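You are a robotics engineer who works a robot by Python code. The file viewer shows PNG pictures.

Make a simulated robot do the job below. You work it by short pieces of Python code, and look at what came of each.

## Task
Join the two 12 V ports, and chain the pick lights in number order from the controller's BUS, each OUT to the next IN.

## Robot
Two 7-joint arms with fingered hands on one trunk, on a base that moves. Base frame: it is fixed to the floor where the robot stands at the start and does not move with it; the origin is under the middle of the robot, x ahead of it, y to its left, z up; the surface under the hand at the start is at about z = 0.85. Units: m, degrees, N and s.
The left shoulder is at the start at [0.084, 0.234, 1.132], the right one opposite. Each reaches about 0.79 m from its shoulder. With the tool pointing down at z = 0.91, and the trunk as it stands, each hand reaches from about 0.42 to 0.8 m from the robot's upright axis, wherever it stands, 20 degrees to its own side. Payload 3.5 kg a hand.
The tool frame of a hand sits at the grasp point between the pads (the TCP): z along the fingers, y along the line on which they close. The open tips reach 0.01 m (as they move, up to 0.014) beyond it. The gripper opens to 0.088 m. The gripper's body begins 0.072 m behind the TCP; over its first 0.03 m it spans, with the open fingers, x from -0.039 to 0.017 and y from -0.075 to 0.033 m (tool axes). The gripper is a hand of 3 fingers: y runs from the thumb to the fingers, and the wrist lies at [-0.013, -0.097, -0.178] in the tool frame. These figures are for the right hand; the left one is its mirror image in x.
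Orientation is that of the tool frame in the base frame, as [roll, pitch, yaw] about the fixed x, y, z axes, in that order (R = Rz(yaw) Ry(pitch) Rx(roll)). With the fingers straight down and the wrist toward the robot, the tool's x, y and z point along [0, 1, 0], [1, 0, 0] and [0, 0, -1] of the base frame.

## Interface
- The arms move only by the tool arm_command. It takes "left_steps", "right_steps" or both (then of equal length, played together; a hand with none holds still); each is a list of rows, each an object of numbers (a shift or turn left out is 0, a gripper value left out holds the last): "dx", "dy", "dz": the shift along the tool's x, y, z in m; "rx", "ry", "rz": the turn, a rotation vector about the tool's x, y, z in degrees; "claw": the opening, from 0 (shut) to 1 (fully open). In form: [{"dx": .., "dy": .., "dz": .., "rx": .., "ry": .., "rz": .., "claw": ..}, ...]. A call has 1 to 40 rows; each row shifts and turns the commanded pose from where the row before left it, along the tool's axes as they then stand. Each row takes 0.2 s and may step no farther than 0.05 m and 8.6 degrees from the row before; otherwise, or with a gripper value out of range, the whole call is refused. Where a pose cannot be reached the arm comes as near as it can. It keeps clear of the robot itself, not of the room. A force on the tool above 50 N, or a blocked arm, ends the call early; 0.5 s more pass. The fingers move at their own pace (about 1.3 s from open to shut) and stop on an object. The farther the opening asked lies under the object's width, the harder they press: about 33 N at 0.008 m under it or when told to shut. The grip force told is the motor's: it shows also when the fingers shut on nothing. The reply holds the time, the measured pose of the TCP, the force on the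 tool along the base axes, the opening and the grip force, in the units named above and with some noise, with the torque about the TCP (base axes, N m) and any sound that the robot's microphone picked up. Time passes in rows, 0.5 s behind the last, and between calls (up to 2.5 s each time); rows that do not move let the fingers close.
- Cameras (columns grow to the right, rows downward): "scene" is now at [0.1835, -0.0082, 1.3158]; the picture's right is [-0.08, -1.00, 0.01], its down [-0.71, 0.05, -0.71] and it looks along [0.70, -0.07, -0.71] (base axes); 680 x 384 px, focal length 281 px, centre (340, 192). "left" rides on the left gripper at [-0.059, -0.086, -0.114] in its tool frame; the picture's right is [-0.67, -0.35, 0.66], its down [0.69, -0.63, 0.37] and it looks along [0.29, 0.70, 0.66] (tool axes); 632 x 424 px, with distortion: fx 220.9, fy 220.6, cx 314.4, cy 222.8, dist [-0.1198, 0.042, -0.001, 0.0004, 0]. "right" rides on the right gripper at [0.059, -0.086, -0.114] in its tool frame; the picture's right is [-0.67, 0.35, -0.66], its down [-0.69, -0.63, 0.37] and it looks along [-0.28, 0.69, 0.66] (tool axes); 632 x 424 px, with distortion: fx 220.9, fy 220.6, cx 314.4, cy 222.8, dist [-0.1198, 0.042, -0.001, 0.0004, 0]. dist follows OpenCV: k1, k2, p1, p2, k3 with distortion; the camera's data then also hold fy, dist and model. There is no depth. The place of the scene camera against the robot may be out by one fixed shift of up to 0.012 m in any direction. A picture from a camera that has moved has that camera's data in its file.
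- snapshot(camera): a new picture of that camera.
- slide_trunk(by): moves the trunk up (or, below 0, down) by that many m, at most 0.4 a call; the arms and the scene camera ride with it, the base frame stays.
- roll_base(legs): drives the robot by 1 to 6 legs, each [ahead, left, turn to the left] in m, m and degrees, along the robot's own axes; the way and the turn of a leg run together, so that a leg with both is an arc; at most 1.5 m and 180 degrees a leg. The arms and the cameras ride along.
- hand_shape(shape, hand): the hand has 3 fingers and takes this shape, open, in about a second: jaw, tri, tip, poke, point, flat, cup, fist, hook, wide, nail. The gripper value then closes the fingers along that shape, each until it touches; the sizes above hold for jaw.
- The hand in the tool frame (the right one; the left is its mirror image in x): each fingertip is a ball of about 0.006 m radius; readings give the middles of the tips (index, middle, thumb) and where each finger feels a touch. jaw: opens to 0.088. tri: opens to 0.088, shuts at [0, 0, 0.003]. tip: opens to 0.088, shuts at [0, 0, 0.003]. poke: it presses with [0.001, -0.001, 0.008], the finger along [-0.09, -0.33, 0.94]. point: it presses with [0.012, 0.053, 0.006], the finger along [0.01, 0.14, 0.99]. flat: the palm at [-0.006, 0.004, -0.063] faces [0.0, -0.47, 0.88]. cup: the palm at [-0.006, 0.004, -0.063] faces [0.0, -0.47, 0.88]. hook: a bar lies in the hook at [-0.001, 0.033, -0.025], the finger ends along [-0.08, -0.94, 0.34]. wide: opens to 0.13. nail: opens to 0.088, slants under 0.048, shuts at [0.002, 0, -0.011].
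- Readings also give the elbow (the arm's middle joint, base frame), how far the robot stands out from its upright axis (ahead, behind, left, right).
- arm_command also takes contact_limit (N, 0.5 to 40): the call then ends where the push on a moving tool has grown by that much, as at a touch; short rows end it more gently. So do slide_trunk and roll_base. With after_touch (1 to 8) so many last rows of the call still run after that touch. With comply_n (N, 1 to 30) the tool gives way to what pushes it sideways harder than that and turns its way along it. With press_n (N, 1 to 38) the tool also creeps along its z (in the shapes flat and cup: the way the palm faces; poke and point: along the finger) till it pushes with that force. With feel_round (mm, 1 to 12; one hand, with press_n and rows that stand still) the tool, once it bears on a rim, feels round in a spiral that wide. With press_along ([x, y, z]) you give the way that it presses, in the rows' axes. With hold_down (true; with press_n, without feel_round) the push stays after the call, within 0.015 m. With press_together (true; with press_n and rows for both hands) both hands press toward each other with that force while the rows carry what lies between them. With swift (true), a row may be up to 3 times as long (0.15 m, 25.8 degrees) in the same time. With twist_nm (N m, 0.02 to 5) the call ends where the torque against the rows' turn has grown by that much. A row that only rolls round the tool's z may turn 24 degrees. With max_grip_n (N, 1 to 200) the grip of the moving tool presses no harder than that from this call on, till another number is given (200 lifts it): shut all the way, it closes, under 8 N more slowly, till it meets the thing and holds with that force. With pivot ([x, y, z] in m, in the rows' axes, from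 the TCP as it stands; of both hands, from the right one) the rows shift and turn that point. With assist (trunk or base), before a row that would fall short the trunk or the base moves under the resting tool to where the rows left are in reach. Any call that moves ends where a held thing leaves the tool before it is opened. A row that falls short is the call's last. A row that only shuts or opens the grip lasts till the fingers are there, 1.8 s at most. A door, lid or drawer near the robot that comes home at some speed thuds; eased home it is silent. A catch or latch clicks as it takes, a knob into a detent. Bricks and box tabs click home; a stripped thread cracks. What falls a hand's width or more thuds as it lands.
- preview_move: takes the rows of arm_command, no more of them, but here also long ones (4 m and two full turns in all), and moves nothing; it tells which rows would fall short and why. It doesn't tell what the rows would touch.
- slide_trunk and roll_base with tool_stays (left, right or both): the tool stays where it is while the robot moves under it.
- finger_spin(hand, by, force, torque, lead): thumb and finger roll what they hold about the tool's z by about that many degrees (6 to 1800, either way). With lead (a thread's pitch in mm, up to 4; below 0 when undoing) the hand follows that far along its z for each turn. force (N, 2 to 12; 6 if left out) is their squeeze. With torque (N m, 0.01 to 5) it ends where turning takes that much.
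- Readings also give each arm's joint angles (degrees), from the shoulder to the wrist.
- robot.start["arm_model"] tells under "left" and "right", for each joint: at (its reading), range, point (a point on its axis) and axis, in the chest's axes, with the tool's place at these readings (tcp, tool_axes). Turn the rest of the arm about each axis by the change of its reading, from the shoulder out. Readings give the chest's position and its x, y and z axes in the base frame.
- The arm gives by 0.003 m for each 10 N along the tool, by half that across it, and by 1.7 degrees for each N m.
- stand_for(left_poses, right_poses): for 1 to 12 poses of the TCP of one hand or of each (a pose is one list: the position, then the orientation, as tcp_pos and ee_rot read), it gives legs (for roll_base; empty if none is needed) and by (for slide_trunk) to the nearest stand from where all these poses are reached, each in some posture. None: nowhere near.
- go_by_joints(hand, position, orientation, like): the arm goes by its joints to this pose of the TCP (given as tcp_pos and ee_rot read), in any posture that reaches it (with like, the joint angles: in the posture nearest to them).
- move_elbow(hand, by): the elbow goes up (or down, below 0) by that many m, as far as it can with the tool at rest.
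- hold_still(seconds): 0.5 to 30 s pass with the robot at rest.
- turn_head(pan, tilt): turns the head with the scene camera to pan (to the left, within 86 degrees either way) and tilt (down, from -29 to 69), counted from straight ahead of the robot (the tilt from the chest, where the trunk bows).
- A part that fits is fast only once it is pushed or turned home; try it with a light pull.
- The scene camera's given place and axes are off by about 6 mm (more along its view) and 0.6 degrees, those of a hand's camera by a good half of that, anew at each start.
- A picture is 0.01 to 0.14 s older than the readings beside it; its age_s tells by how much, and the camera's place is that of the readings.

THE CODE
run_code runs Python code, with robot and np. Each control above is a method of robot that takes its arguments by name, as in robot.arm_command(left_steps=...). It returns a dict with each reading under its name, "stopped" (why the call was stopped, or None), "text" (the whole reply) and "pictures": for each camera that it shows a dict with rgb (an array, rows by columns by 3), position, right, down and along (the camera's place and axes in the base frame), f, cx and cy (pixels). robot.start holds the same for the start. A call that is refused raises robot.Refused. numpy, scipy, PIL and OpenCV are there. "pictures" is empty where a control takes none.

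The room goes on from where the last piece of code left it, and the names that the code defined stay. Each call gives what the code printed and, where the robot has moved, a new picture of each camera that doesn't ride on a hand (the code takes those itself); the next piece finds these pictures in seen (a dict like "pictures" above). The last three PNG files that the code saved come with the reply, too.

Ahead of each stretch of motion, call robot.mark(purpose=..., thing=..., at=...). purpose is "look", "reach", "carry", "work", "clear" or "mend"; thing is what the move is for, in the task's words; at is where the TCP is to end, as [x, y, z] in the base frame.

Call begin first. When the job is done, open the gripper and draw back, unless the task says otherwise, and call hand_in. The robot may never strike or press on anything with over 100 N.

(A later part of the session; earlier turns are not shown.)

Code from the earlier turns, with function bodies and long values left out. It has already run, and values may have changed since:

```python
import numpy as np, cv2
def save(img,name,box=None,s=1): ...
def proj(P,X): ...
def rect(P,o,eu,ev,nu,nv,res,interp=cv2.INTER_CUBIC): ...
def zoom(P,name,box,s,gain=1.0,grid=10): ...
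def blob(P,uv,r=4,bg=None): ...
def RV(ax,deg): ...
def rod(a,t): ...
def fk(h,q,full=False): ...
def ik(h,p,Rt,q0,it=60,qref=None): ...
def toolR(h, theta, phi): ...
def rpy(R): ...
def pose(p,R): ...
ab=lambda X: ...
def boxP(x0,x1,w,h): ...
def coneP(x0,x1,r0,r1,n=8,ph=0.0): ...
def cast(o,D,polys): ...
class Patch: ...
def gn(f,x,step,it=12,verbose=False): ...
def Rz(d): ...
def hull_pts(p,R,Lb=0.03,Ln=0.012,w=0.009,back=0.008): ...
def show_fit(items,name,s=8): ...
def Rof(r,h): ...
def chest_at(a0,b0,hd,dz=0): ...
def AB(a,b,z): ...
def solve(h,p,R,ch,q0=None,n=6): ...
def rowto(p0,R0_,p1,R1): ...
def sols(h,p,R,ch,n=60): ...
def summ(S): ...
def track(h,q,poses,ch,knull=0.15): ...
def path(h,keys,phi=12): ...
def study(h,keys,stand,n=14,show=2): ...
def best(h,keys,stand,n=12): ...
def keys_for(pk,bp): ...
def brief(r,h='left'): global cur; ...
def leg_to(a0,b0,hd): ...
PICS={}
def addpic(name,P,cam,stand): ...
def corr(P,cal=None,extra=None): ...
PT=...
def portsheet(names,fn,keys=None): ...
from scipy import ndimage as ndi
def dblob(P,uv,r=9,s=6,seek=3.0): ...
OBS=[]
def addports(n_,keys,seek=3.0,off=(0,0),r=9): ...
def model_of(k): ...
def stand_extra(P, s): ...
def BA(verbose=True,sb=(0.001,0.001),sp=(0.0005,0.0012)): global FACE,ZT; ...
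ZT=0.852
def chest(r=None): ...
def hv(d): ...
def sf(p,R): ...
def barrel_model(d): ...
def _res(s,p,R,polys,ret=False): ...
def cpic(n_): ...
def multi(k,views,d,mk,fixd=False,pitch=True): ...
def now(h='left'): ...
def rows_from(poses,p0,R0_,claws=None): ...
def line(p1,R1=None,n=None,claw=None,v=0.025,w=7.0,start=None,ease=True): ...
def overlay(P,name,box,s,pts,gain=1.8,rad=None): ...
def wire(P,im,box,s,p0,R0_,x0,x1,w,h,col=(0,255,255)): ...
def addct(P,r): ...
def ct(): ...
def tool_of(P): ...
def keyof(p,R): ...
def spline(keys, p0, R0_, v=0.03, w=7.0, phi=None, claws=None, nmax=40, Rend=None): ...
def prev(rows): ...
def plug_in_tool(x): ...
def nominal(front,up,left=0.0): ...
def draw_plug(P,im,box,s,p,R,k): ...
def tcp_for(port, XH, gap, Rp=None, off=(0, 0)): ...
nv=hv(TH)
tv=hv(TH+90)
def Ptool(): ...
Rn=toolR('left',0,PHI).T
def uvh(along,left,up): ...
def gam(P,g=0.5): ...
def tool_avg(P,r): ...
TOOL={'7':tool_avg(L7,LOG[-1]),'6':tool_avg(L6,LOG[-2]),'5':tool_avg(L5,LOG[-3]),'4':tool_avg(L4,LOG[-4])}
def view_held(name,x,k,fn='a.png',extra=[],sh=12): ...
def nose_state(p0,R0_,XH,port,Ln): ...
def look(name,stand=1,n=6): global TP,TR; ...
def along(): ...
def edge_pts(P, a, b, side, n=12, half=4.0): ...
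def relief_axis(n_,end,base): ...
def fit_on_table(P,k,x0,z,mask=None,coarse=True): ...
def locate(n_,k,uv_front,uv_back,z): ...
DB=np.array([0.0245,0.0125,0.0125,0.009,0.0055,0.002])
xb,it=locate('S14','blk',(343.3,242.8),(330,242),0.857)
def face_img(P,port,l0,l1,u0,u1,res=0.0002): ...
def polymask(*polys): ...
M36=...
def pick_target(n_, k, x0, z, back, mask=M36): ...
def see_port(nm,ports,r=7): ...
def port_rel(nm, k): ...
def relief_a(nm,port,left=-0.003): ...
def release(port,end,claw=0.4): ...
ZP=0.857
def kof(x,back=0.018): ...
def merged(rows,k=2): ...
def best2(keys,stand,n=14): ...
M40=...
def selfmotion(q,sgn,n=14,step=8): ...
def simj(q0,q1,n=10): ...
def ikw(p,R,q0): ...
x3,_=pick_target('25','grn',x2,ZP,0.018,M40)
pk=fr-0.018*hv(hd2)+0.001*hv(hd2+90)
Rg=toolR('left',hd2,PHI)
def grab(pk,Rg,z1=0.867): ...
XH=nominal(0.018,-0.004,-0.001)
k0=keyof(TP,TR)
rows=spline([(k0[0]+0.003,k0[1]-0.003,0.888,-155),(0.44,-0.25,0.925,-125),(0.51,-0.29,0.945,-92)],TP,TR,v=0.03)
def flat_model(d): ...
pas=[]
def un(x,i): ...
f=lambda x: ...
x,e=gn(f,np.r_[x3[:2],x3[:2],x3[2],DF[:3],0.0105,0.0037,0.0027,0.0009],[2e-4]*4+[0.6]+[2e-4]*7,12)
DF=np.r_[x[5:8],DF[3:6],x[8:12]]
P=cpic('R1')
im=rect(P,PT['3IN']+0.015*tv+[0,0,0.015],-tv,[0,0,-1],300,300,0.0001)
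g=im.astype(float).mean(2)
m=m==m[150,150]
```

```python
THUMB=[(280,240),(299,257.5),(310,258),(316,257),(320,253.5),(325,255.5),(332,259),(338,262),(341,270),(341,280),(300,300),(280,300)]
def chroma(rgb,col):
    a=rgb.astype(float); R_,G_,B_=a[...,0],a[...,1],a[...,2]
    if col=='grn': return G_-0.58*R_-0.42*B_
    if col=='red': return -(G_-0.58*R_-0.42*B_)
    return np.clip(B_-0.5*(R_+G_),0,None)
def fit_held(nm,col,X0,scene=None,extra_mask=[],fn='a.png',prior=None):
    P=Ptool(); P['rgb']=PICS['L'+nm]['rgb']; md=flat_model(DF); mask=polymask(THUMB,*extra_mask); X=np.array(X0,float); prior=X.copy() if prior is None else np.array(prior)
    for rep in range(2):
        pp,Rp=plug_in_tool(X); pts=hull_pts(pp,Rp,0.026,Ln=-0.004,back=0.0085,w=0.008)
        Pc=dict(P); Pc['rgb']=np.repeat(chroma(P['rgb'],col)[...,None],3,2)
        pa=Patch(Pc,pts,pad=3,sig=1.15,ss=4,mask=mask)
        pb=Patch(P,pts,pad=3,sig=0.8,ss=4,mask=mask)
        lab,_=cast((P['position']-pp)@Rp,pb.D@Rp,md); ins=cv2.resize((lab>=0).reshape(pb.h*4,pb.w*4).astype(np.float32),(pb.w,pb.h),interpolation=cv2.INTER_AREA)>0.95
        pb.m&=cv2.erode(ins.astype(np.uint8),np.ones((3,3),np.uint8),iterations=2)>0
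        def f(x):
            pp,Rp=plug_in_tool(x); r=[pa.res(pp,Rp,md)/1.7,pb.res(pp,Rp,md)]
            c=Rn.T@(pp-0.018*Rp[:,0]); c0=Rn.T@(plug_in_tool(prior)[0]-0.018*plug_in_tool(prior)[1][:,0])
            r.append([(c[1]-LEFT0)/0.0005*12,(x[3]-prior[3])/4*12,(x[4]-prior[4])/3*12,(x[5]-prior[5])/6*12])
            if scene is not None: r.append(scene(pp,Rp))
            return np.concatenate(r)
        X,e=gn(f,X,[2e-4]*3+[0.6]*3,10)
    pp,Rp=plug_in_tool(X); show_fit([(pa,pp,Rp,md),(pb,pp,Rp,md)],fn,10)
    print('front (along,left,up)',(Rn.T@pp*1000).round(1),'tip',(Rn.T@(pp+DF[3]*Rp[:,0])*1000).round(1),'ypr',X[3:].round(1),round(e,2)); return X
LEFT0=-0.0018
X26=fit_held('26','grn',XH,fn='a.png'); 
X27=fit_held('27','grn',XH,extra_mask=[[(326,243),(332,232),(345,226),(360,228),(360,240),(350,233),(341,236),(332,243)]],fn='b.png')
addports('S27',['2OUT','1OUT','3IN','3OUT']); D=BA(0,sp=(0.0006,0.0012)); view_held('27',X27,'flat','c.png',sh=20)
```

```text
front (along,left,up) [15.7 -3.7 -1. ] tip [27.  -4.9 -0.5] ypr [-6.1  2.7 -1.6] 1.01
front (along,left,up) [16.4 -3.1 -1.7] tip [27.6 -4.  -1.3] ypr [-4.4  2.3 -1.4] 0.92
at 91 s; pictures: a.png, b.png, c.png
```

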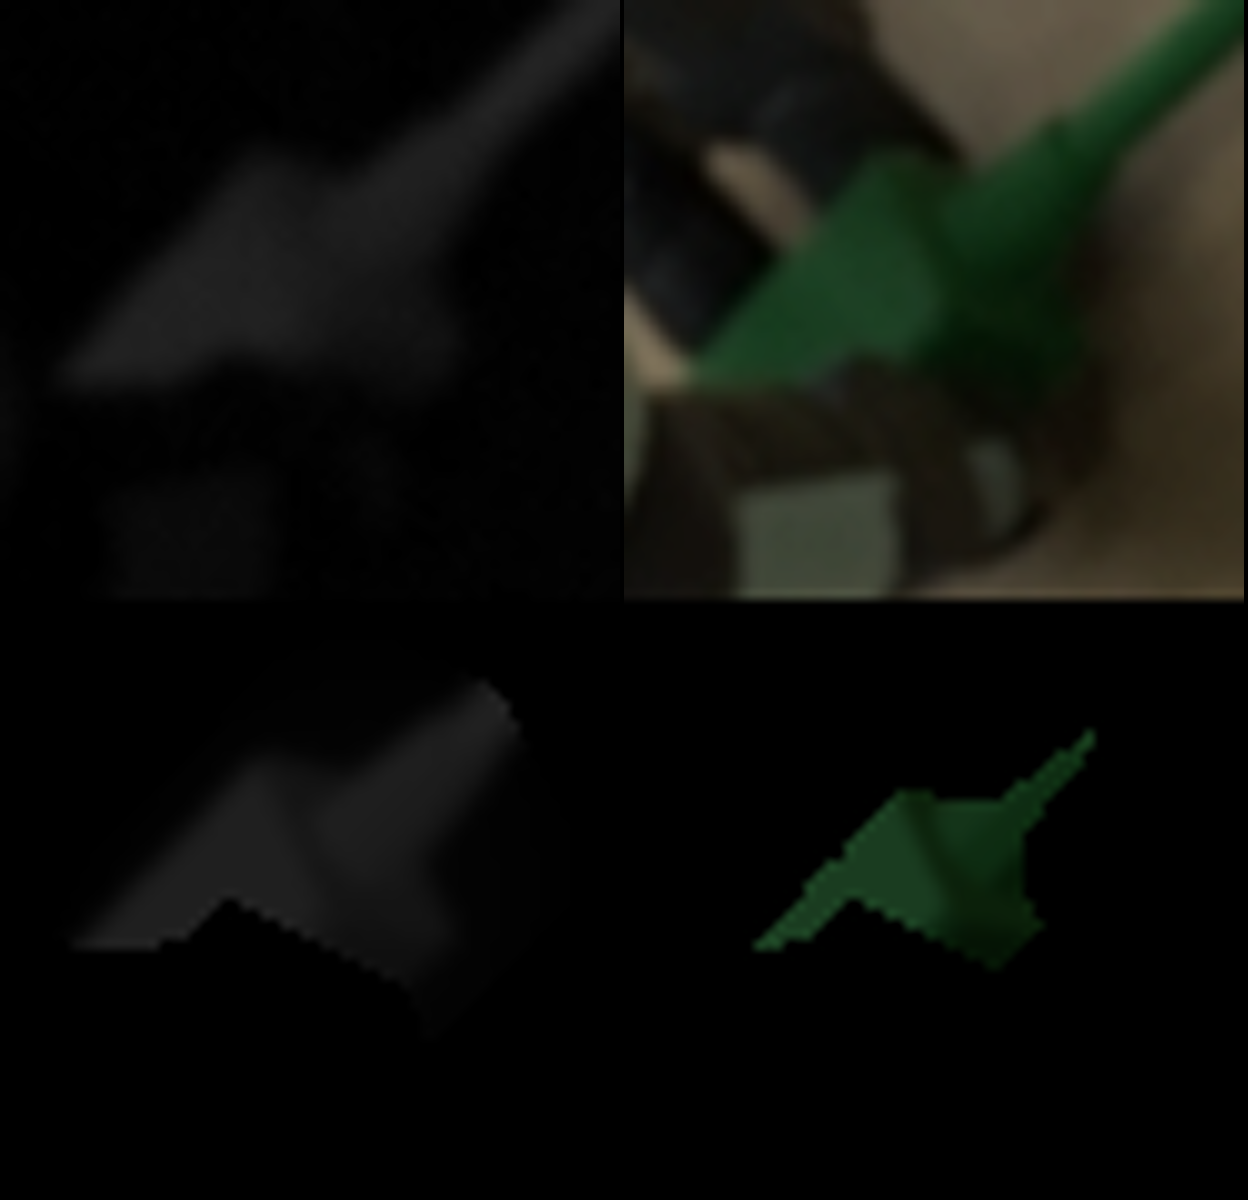

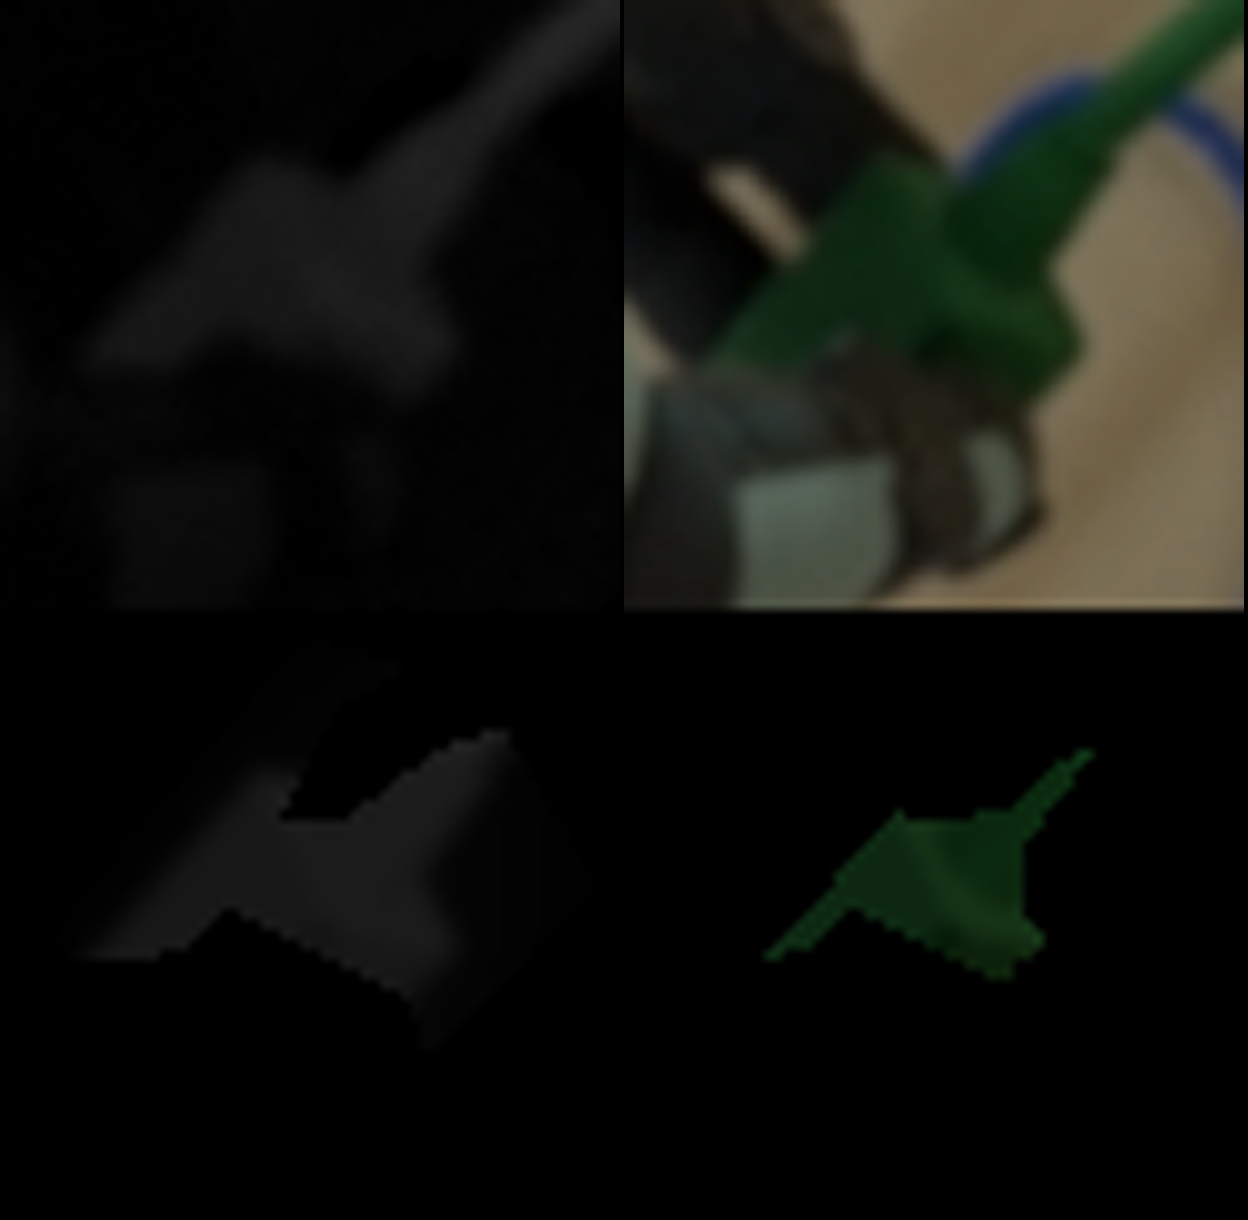

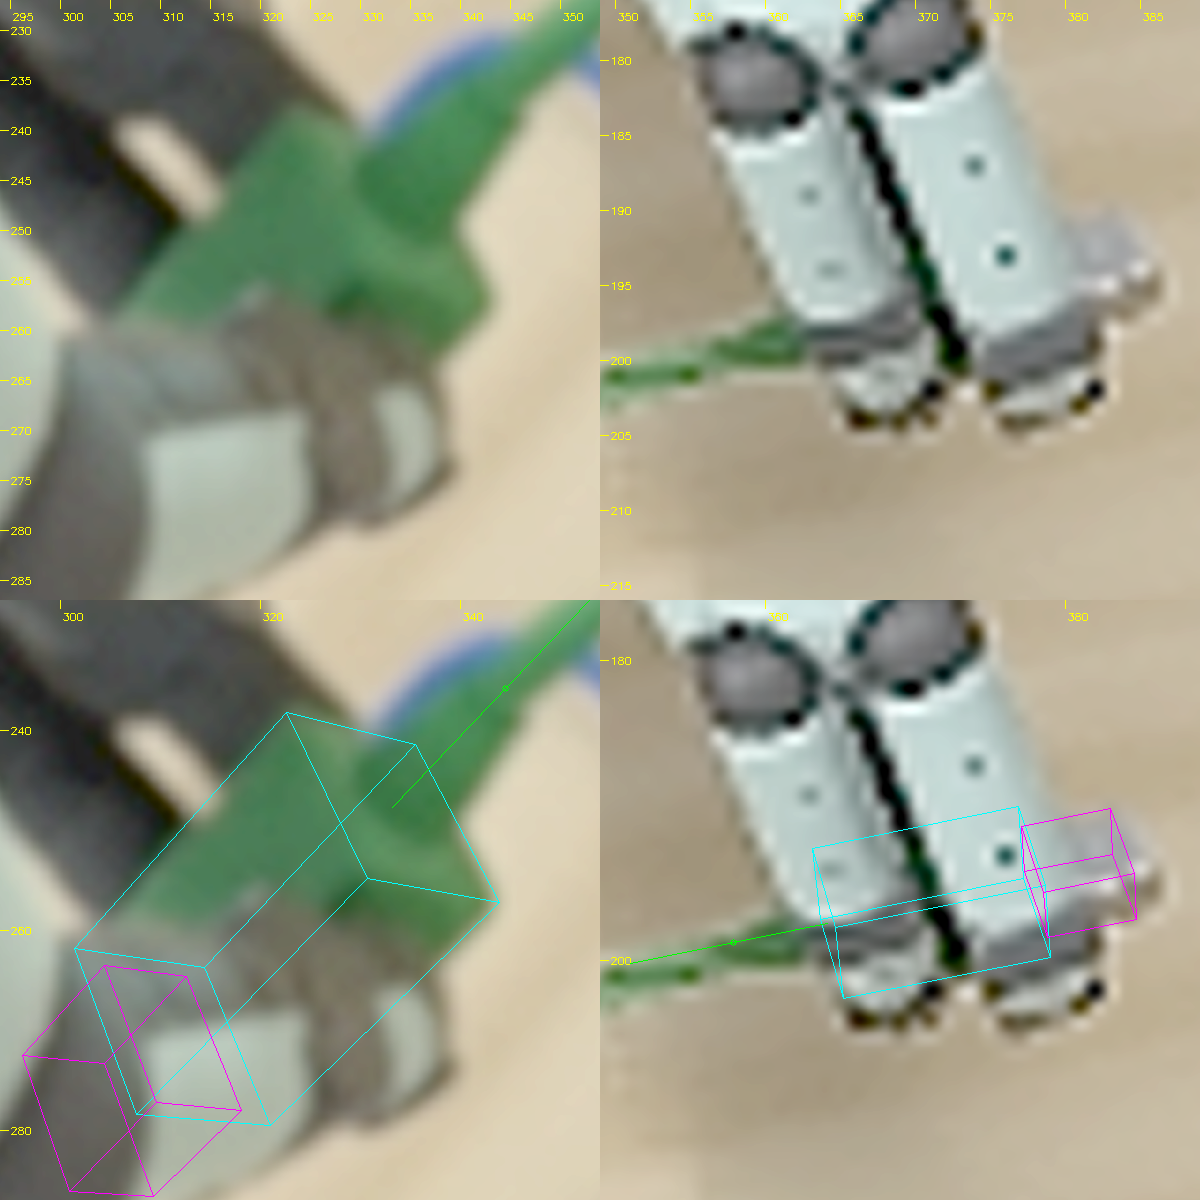

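```python
def add_plug_obs(key,views,x0,z,k):
    half=(DB[0] if k=='blk' else DF[0])/2; cs=[]
    for n_,mask in views:
        P=cpic(n_); x,e,it=fit_on_table(P,k,x0,z,mask,coarse=False); c=np.r_[x[:2],z]-half*hv(x[2]); cs.append(c)
        OBS.append((n_,key,proj(P,c),0.25 if n_[0]=='S' else 0.35))
    PT[key]=np.mean(cs,0); print(key,((np.array(cs)-PT[key])*1000).round(1)[:,:2].tolist())
add_plug_obs('grnR2',[('S23',None),('L24',M40),('L25',M40)],x3,ZP,'grn')
add_plug_obs('blk2',[('S14',None),('L16',M36)],xb,ZP,'blk')
ZT0=(0.852,0.004); D=BA(1,sp=(0.0006,0.0012)); print(PT['grnR2'],PT['blk2'],PT['blkF'],D['tips'])
```

```text
grnR2 [[0.4, -1.1], [-0.6, 0.3], [0.1, 0.8]]
blk2 [[1.3, 1.0], [-1.3, -1.0]]
S [ -5.   -2.2 -10.4] [-0.17 -0.08 -0.09] +- [1.1 1.5 1.1] [0.13 0.11 0.09]
L [-0.8  4.4  1.7] [0.15 0.14 0.38] +- [0.5 0.5 0.7] [0.09 0.1  0.09]
R [-0.3 -1.4 -1.1] [0.15 0.19 0.23] +- [1.4 1.2 1. ] [0.14 0.14 0.11]
stands {0: [-0.4, -0.1, -0.2], 1: [0.4, 0.1, 0.2]}
face 12.54 [0.7831 0.9038] table 0.8517 +- [2.6 1.  0.9] 0.8
{'L0': np.float64(0.14), 'L1': np.float64(0.06), 'L16': np.float64(0.1), 'L19': np.float64(0.11), 'L2': np.float64(0.09), 'L24': np.float64(0.06), 'L25': np.float64(0.1), 'L7': np.float64(0.06), 'R0': np.float64(0.1), 'R1': np.float64(0.06), 'S0': np.float64(0.14), 'S1': np.float64(0.15), 'S14': np.float64(0.06), 'S19': np.float64(0.04), 'S23': np.float64(0.08), 'S27': np.float64(0.06), 'S7': np.float64(0.04), 'tips': np.float64(0.15)}
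1IN [ 0.8414 -0.1764  0.9038] [ 0.7833 -0.3544  0.9038] [1.2 1.3 0.9]
1OUT [ 0.8587 -0.2543  0.9038] [ 0.7833 -0.4342  0.9038] [1.3 1.4 0.9]
2IN [0.8001 0.009  0.9038] [ 0.7831 -0.1645  0.9038] [1.  1.2 0.9]
2OUT [ 0.8176 -0.0691  0.9038] [ 0.7832 -0.2445  0.9038] [1.1 1.3 0.9]
3IN [ 0.8826 -0.3616  0.9038] [ 0.7834 -0.5442  0.9038] [1.5 1.6 0.9]
3OUT [ 0.9    -0.4396  0.9038] [ 0.7834 -0.6241  0.9038] [1.7 1.7 0.9]
BUS [0.7741 0.1262 0.9038] [ 0.7831 -0.0444  0.9038] [1.  1.2 0.9]
C12 [0.7569 0.2044 0.9037] [0.7832 0.0356 0.9037] [1.1 1.1 0.9]
S12 [0.7328 0.3117 0.9038] [0.7829 0.1456 0.9038] [1.2 1.1 0.9]
[ 0.42614608 -0.08777557  0.85749609] [ 0.52806746 -0.10168952  0.85887519] [ 0.55962111 -0.14016956  0.8577226 ] [array([ 0.21167576, -0.20031336]), array([-0.00253154,  0.04591649])]
at 91 s; pictures: none, as the robot has not moved
```

```python
ZP=0.8578; LEFT0=-0.0024
XH=fit_held('27','grn',X27,extra_mask=[[(326,243),(332,232),(345,226),(360,228),(360,240),(350,233),(341,236),(332,243)]],prior=nominal(0.018,-0.003,-0.002))
pe,Re=tcp_for(PT['BUS'],XH,0.045); ke=keyof(pe,Re); print(ke,rpy(Re))
rows=spline([(0.60,-0.26,0.955,-55),(0.675,-0.13,0.935,-15),(0.705,-0.055,0.912,ke[3]),ke],TP,TR,v=0.032,Rend=Re)
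pf,_=tcp_for(PT['BUS'],XH,-0.004)
if prev(rows+line(pf,Re,n=2,start=(pe,Re))):
    r=robot.arm_command(left_steps=rows); brief(r); print(r['left_fingertips']); look('28')
    zoom(PICS['L28'],'b.png',(0,0,632,424),2,1.6,grid=50); XH=fit_held('28','grn',XH,prior=nominal(0.018,-0.003,-0.002)); view_held('28',XH,'flat','c.png',[PT['BUS']])
```

```text
front (along,left,up) [16.7 -3.5 -2.2] tip [28.  -4.3 -1.7] ypr [-4.3  2.3 -1.7] 0.94
[ 0.72124199 -0.04226598  0.90668951  3.95467051] [-178.07356981   -9.8173953    16.46121249]
20 rows: every row is in reach
{'stopped': None, 'time_s': 95.3, 'left_tcp_pos': [0.712, 0.1154, 0.9081], 'left_ee_rot': [-177.9, -9.8, 16.2], 'left_wrist_force': [-0.1, -0.2, 0.0], 'left_ft_torque': [-0.04, 0.0, -0.04], 'left_opening': 0.0119, 'left_finger_force': 32.9, 'left_joint angles': [37.8, 113.3, -59.2, 88.7, -38.7, 44.5, 88.4], 'left_elbow': [0.4155, 0.2679, 1.2139]}
   left_touch : [[-0.0036, 0.0104, 0.003], [0.0079, 0.0096, 0.0023], [-0.0009, -0.0066, 0.0021]]
   left joints allow a turn about the tool's z of : [310.0, -20.0]
[[-0.0041, 0.0115, 0.0037], [0.0076, 0.0122, 0.0029], [-0.0021, -0.0104, 0.0013]]
tool [0.7126 0.1154 0.9084] [-177.99   -9.81   16.28] panel [ 0.7207 -0.0417  0.9084  3.7686]
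front (along,left,up) [16.4 -2.7 -4. ] tip [27.6 -3.5 -4.8] ypr [-3.7 -4.4 -3.4] 1.89
at 95 s; pictures: scene, b.png, a.png, c.png
```

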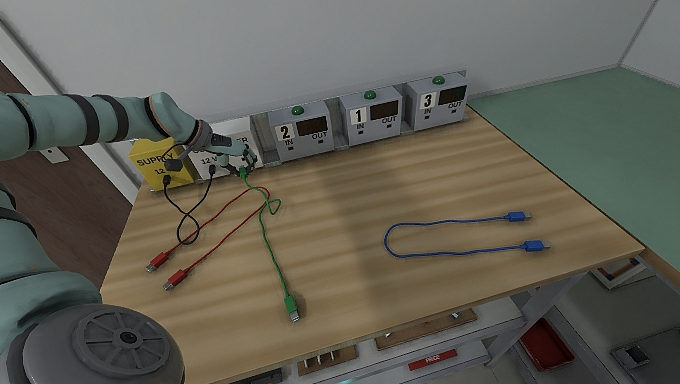

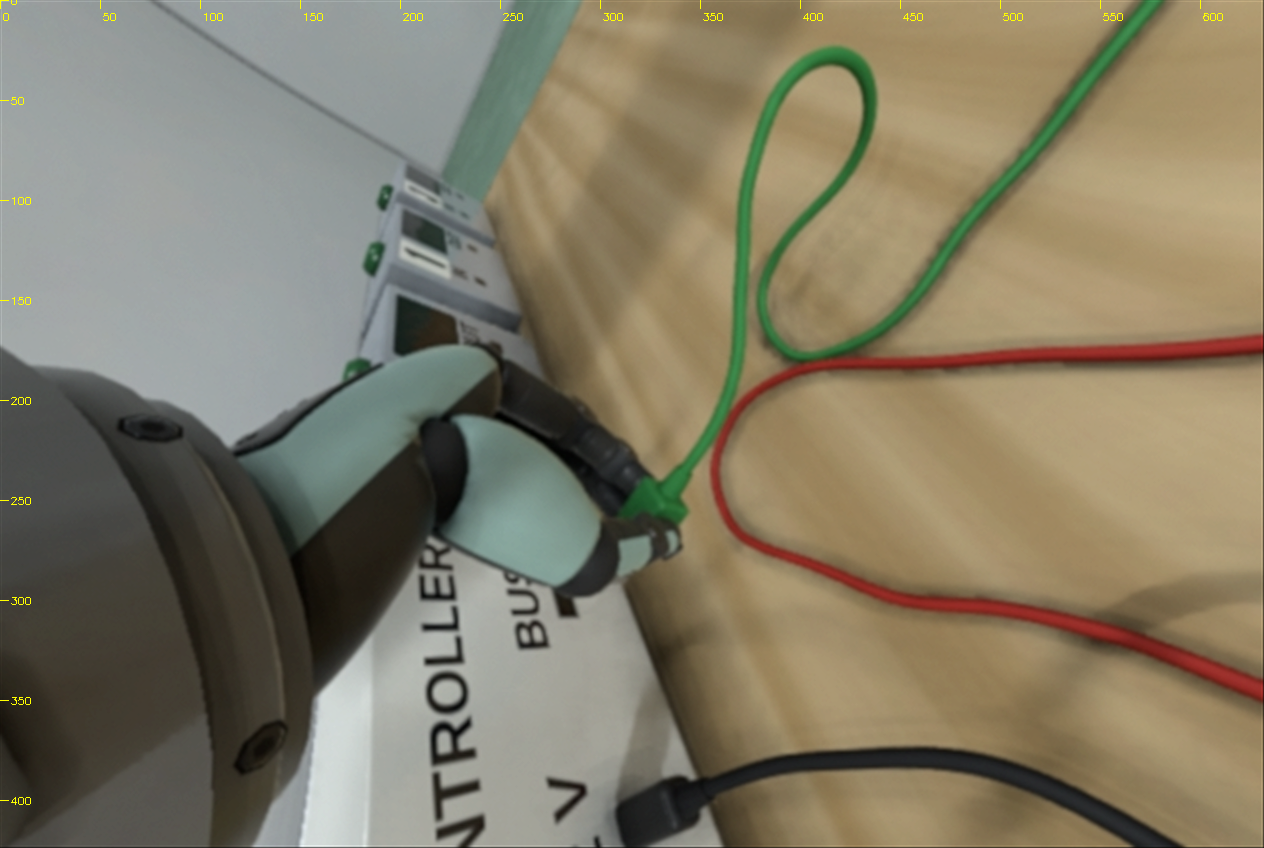

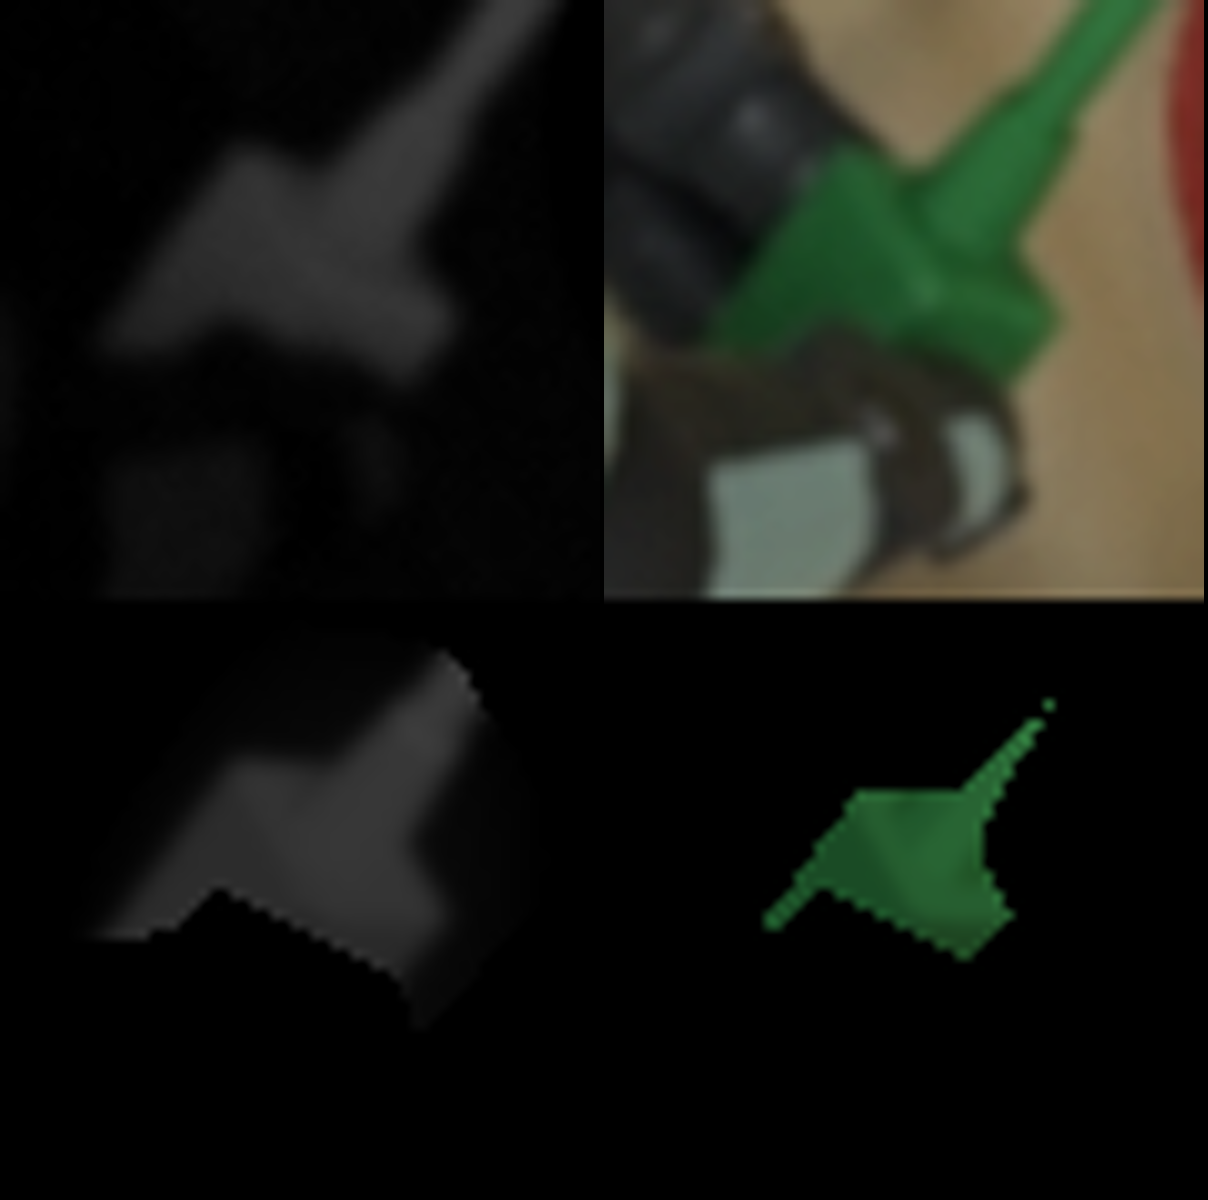

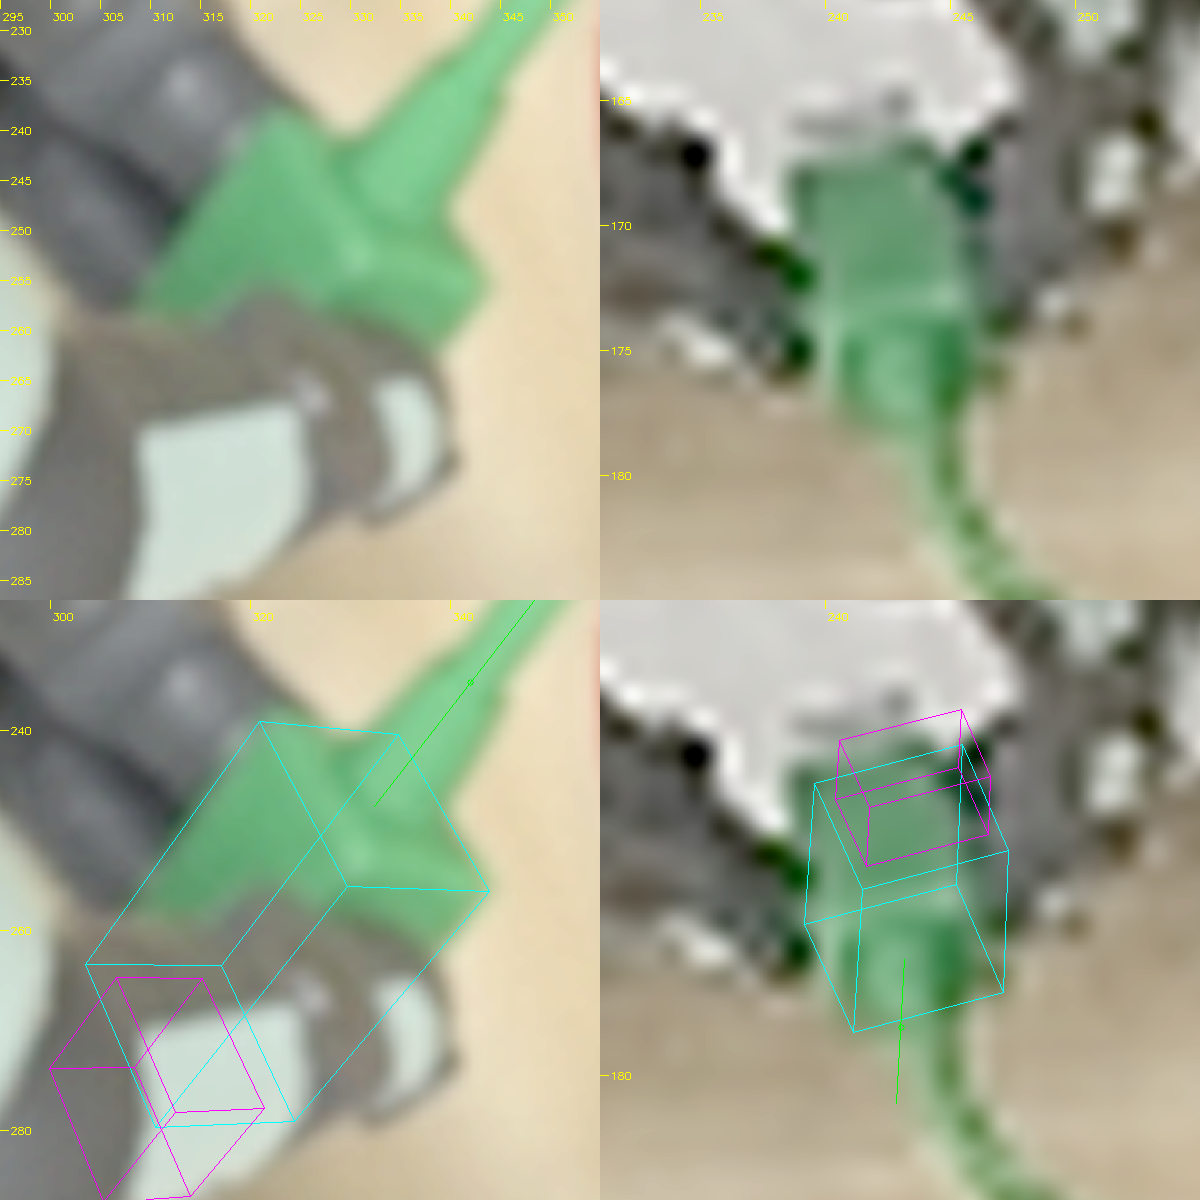

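```python
def fit_held2(nm,col,X0,extra_mask=[],fn='a.png',smask=None,ws=0.5,starts=((0,0),(5,3),(-4,-3))):
    P=Ptool(); P['rgb']=PICS['L'+nm]['rgb']; md=flat_model(DF); mask=polymask(THUMB,*extra_mask); p0,R0_=TOOL[nm]; PS=cpic('S'+nm); best=None
    X=np.array(X0,float); pp,Rp=plug_in_tool(X); pts=hull_pts(pp,Rp,0.026,Ln=-0.004,back=0.0085,w=0.008)
    Pc=dict(P); Pc['rgb']=np.repeat(chroma(P['rgb'],col)[...,None],3,2); pa=Patch(Pc,pts,pad=3,sig=1.0,ss=4,mask=mask)
    pb=Patch(P,pts,pad=3,sig=0.8,ss=4,mask=mask); x0,y0,x1,y1=pb.box; ch=chroma(P['rgb'],col)[y0:y1,x0:x1]
    pb.m&=cv2.erode((ch>0.45*np.percentile(ch[pb.m],85)).astype(np.uint8),np.ones((3,3),np.uint8),iterations=2)>0
    Sc=dict(PS); Sc['rgb']=np.repeat(chroma(PS['rgb'],col)[...,None],3,2); ps=Patch(Sc,p0+hull_pts(pp,Rp,0.026,Ln=0.002,back=0.006,w=0.008)@R0_.T,pad=2,sig=0.7,ss=6,mask=smask)
    sa=np.percentile(pa.img[pa.m],85); ss_=np.percentile(ps.img[ps.m],85)
    def place(x):
        pp,Rp=plug_in_tool(x); return p0+R0_@pp+x[6:9],R0_@Rp
    def f(x):
        pp,Rp=plug_in_tool(x); c=Rn.T@(pp-0.018*Rp[:,0])
        return np.concatenate([pa.res(pp,Rp,md)/1.7*35/sa,pb.res(pp,Rp,md)*0.6*35/sa,ps.res(*place(x),[md[0],md[2],md[3]])/1.7*ws*35/ss_,
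            np.r_[(c[1]-LEFT0)/0.0006,x[3]/6,x[4]/4,x[5]/6,x[6:9]/0.0009]*8])
    for dy,dp in starts:
        Xs=X.copy(); Xs[3]=dy; Xs[4]=dp; piv=pp-0.026*Rp[:,0]; Xs[:3]=piv+0.026*plug_in_tool(Xs)[1][:,0]
        x,e=gn(f,np.r_[Xs,0,0,0],[2e-4]*3+[0.6]*3+[3e-4]*3,12); q_,Q_=plug_in_tool(x)
        print('  front',(Rn.T@q_*1000).round(1),'tip',(Rn.T@(q_+DF[3]*Q_[:,0])*1000).round(1),'ypr',x[3:6].round(1),'scene off',(x[6:]*1000).round(1),round(e,3))
        if best is None or e<best[1]: best=(x,e)
    x=best[0]; pp,Rp=plug_in_tool(x); show_fit([(pa,pp,Rp,md),(pb,pp,Rp,md),(ps,*place(x),[md[0],md[2],md[3]])],fn,10); return x[:6]
addports('S28',['2IN','2OUT','1IN','1OUT','3IN','3OUT']); D=BA(0,sp=(0.0006,0.0012))
X28=fit_held2('28','grn',XH); view_held('28',X28,'flat','c.png',[PT['BUS']])
```

```text
front [16.1 -1.  -2.4] tip [27.3 -1.3 -2.8] ypr [-1.3 -2.1 -5.2] scene off [ 0.1 -0.9 -0.3] 1.458
  front [16.1 -0.7 -2.1] tip [27.4 -0.8 -2.3] ypr [-0.3 -1.2 -3.9] scene off [ 0.  -0.8 -0.2] 1.462
  front [15.9 -0.9 -2.2] tip [27.1 -1.2 -2.7] ypr [-1.7 -2.5 -3.2] scene off [ 0.1 -0.5 -0.4] 1.457
at 95 s; pictures: a.png, c.png
```

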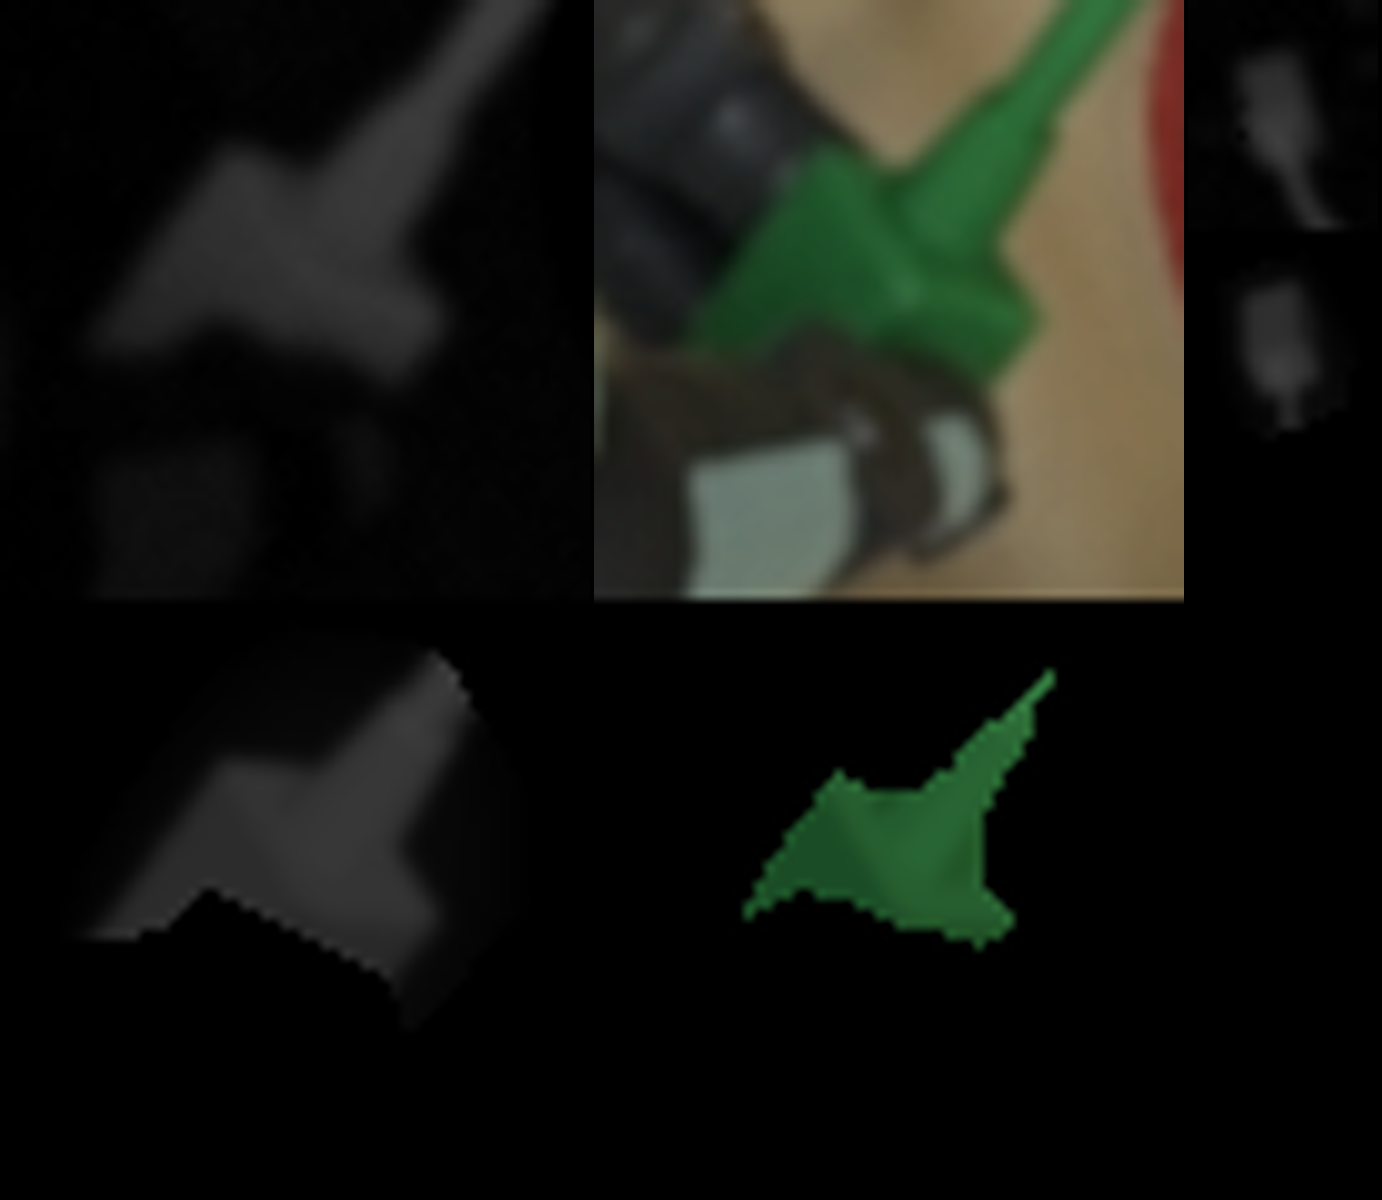

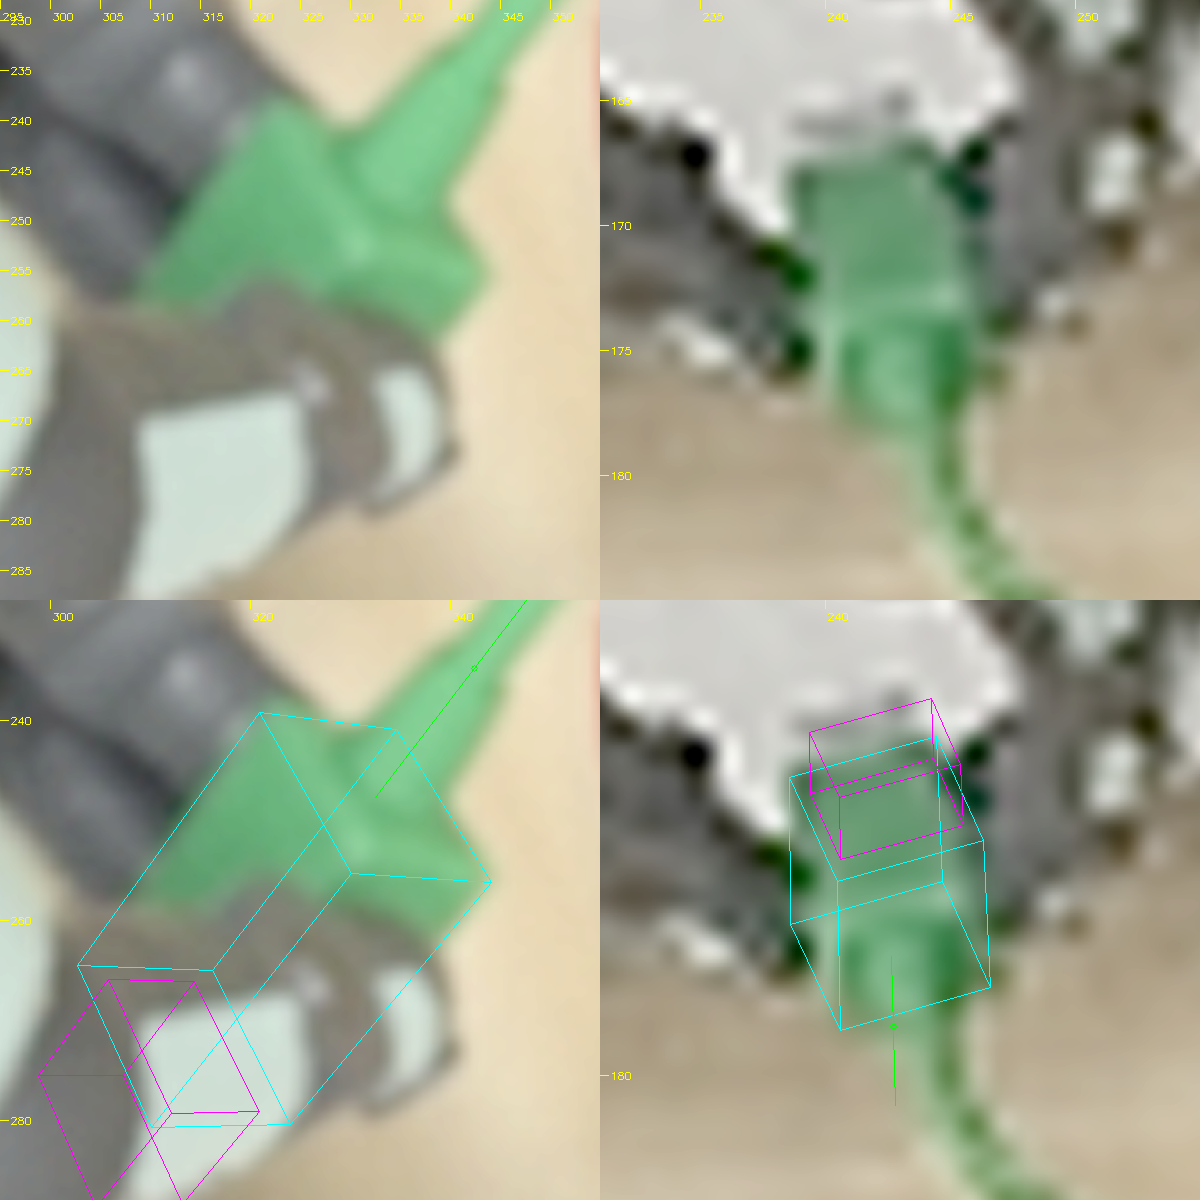

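```python
def cpicT(nm):
    Pt=Ptool(); p0,R0_=TOOL[nm]; P=dict(Pt); P['rgb']=PICS['L'+nm]['rgb']; P['position']=p0+R0_@Pt['position']
    for kx in ('right','down','along'): P[kx]=R0_@Pt[kx]
    return P
def port_edges(P,port,fn='a.png'):
    im=face_img(P,port,-0.02,0.03,-0.015,0.03,0.0001); g=im.astype(np.float32).mean(2)
    def edge(prof,lo,hi,sg):
        d=np.gradient(ndi.gaussian_filter1d(prof,4))*sg; return lo+np.argmax(d[lo:hi])
    xl=edge(g[275:325].mean(0),190,280,-1); cols=slice(xl+18,xl+45)
    yt=edge(g[:,cols].mean(1),225,290,-1); yb=edge(g[:,cols].mean(1),310,380,1); xr=edge(g[275:325].mean(0),320,410,1)
    o=np.clip(im*1.8,0,255).astype(np.uint8); cv2.rectangle(o,(xl,yt),(xr,yb),(0,255,255),1); cv2.drawMarker(o,(300,300),(255,0,0),0,12); save(o,fn,s=1.5)
    print('left edge %.1f right edge %.1f top %.1f bottom %.1f'%((300-xl)*.1,(300-xr)*.1,(300-yt)*.1,(300-yb)*.1)); return (300-xl)*1e-4,(300-xr)*1e-4,(300-yt)*1e-4,(300-yb)*1e-4
e=port_edges(cpicT('28'),PT['BUS'])
port_edges(cpic('R1'),PT['3IN'],'b.png'); port_edges(cpic('L1'),PT['BUS'],'c.png')
```

```text
left edge 5.7 right edge -9.4 top 4.1 bottom -4.8
left edge 5.9 right edge -6.6 top 3.5 bottom -3.8
left edge 6.6 right edge -6.5 top 3.4 bottom -4.6
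at 95 s; pictures: a.png, b.png, c.png
```

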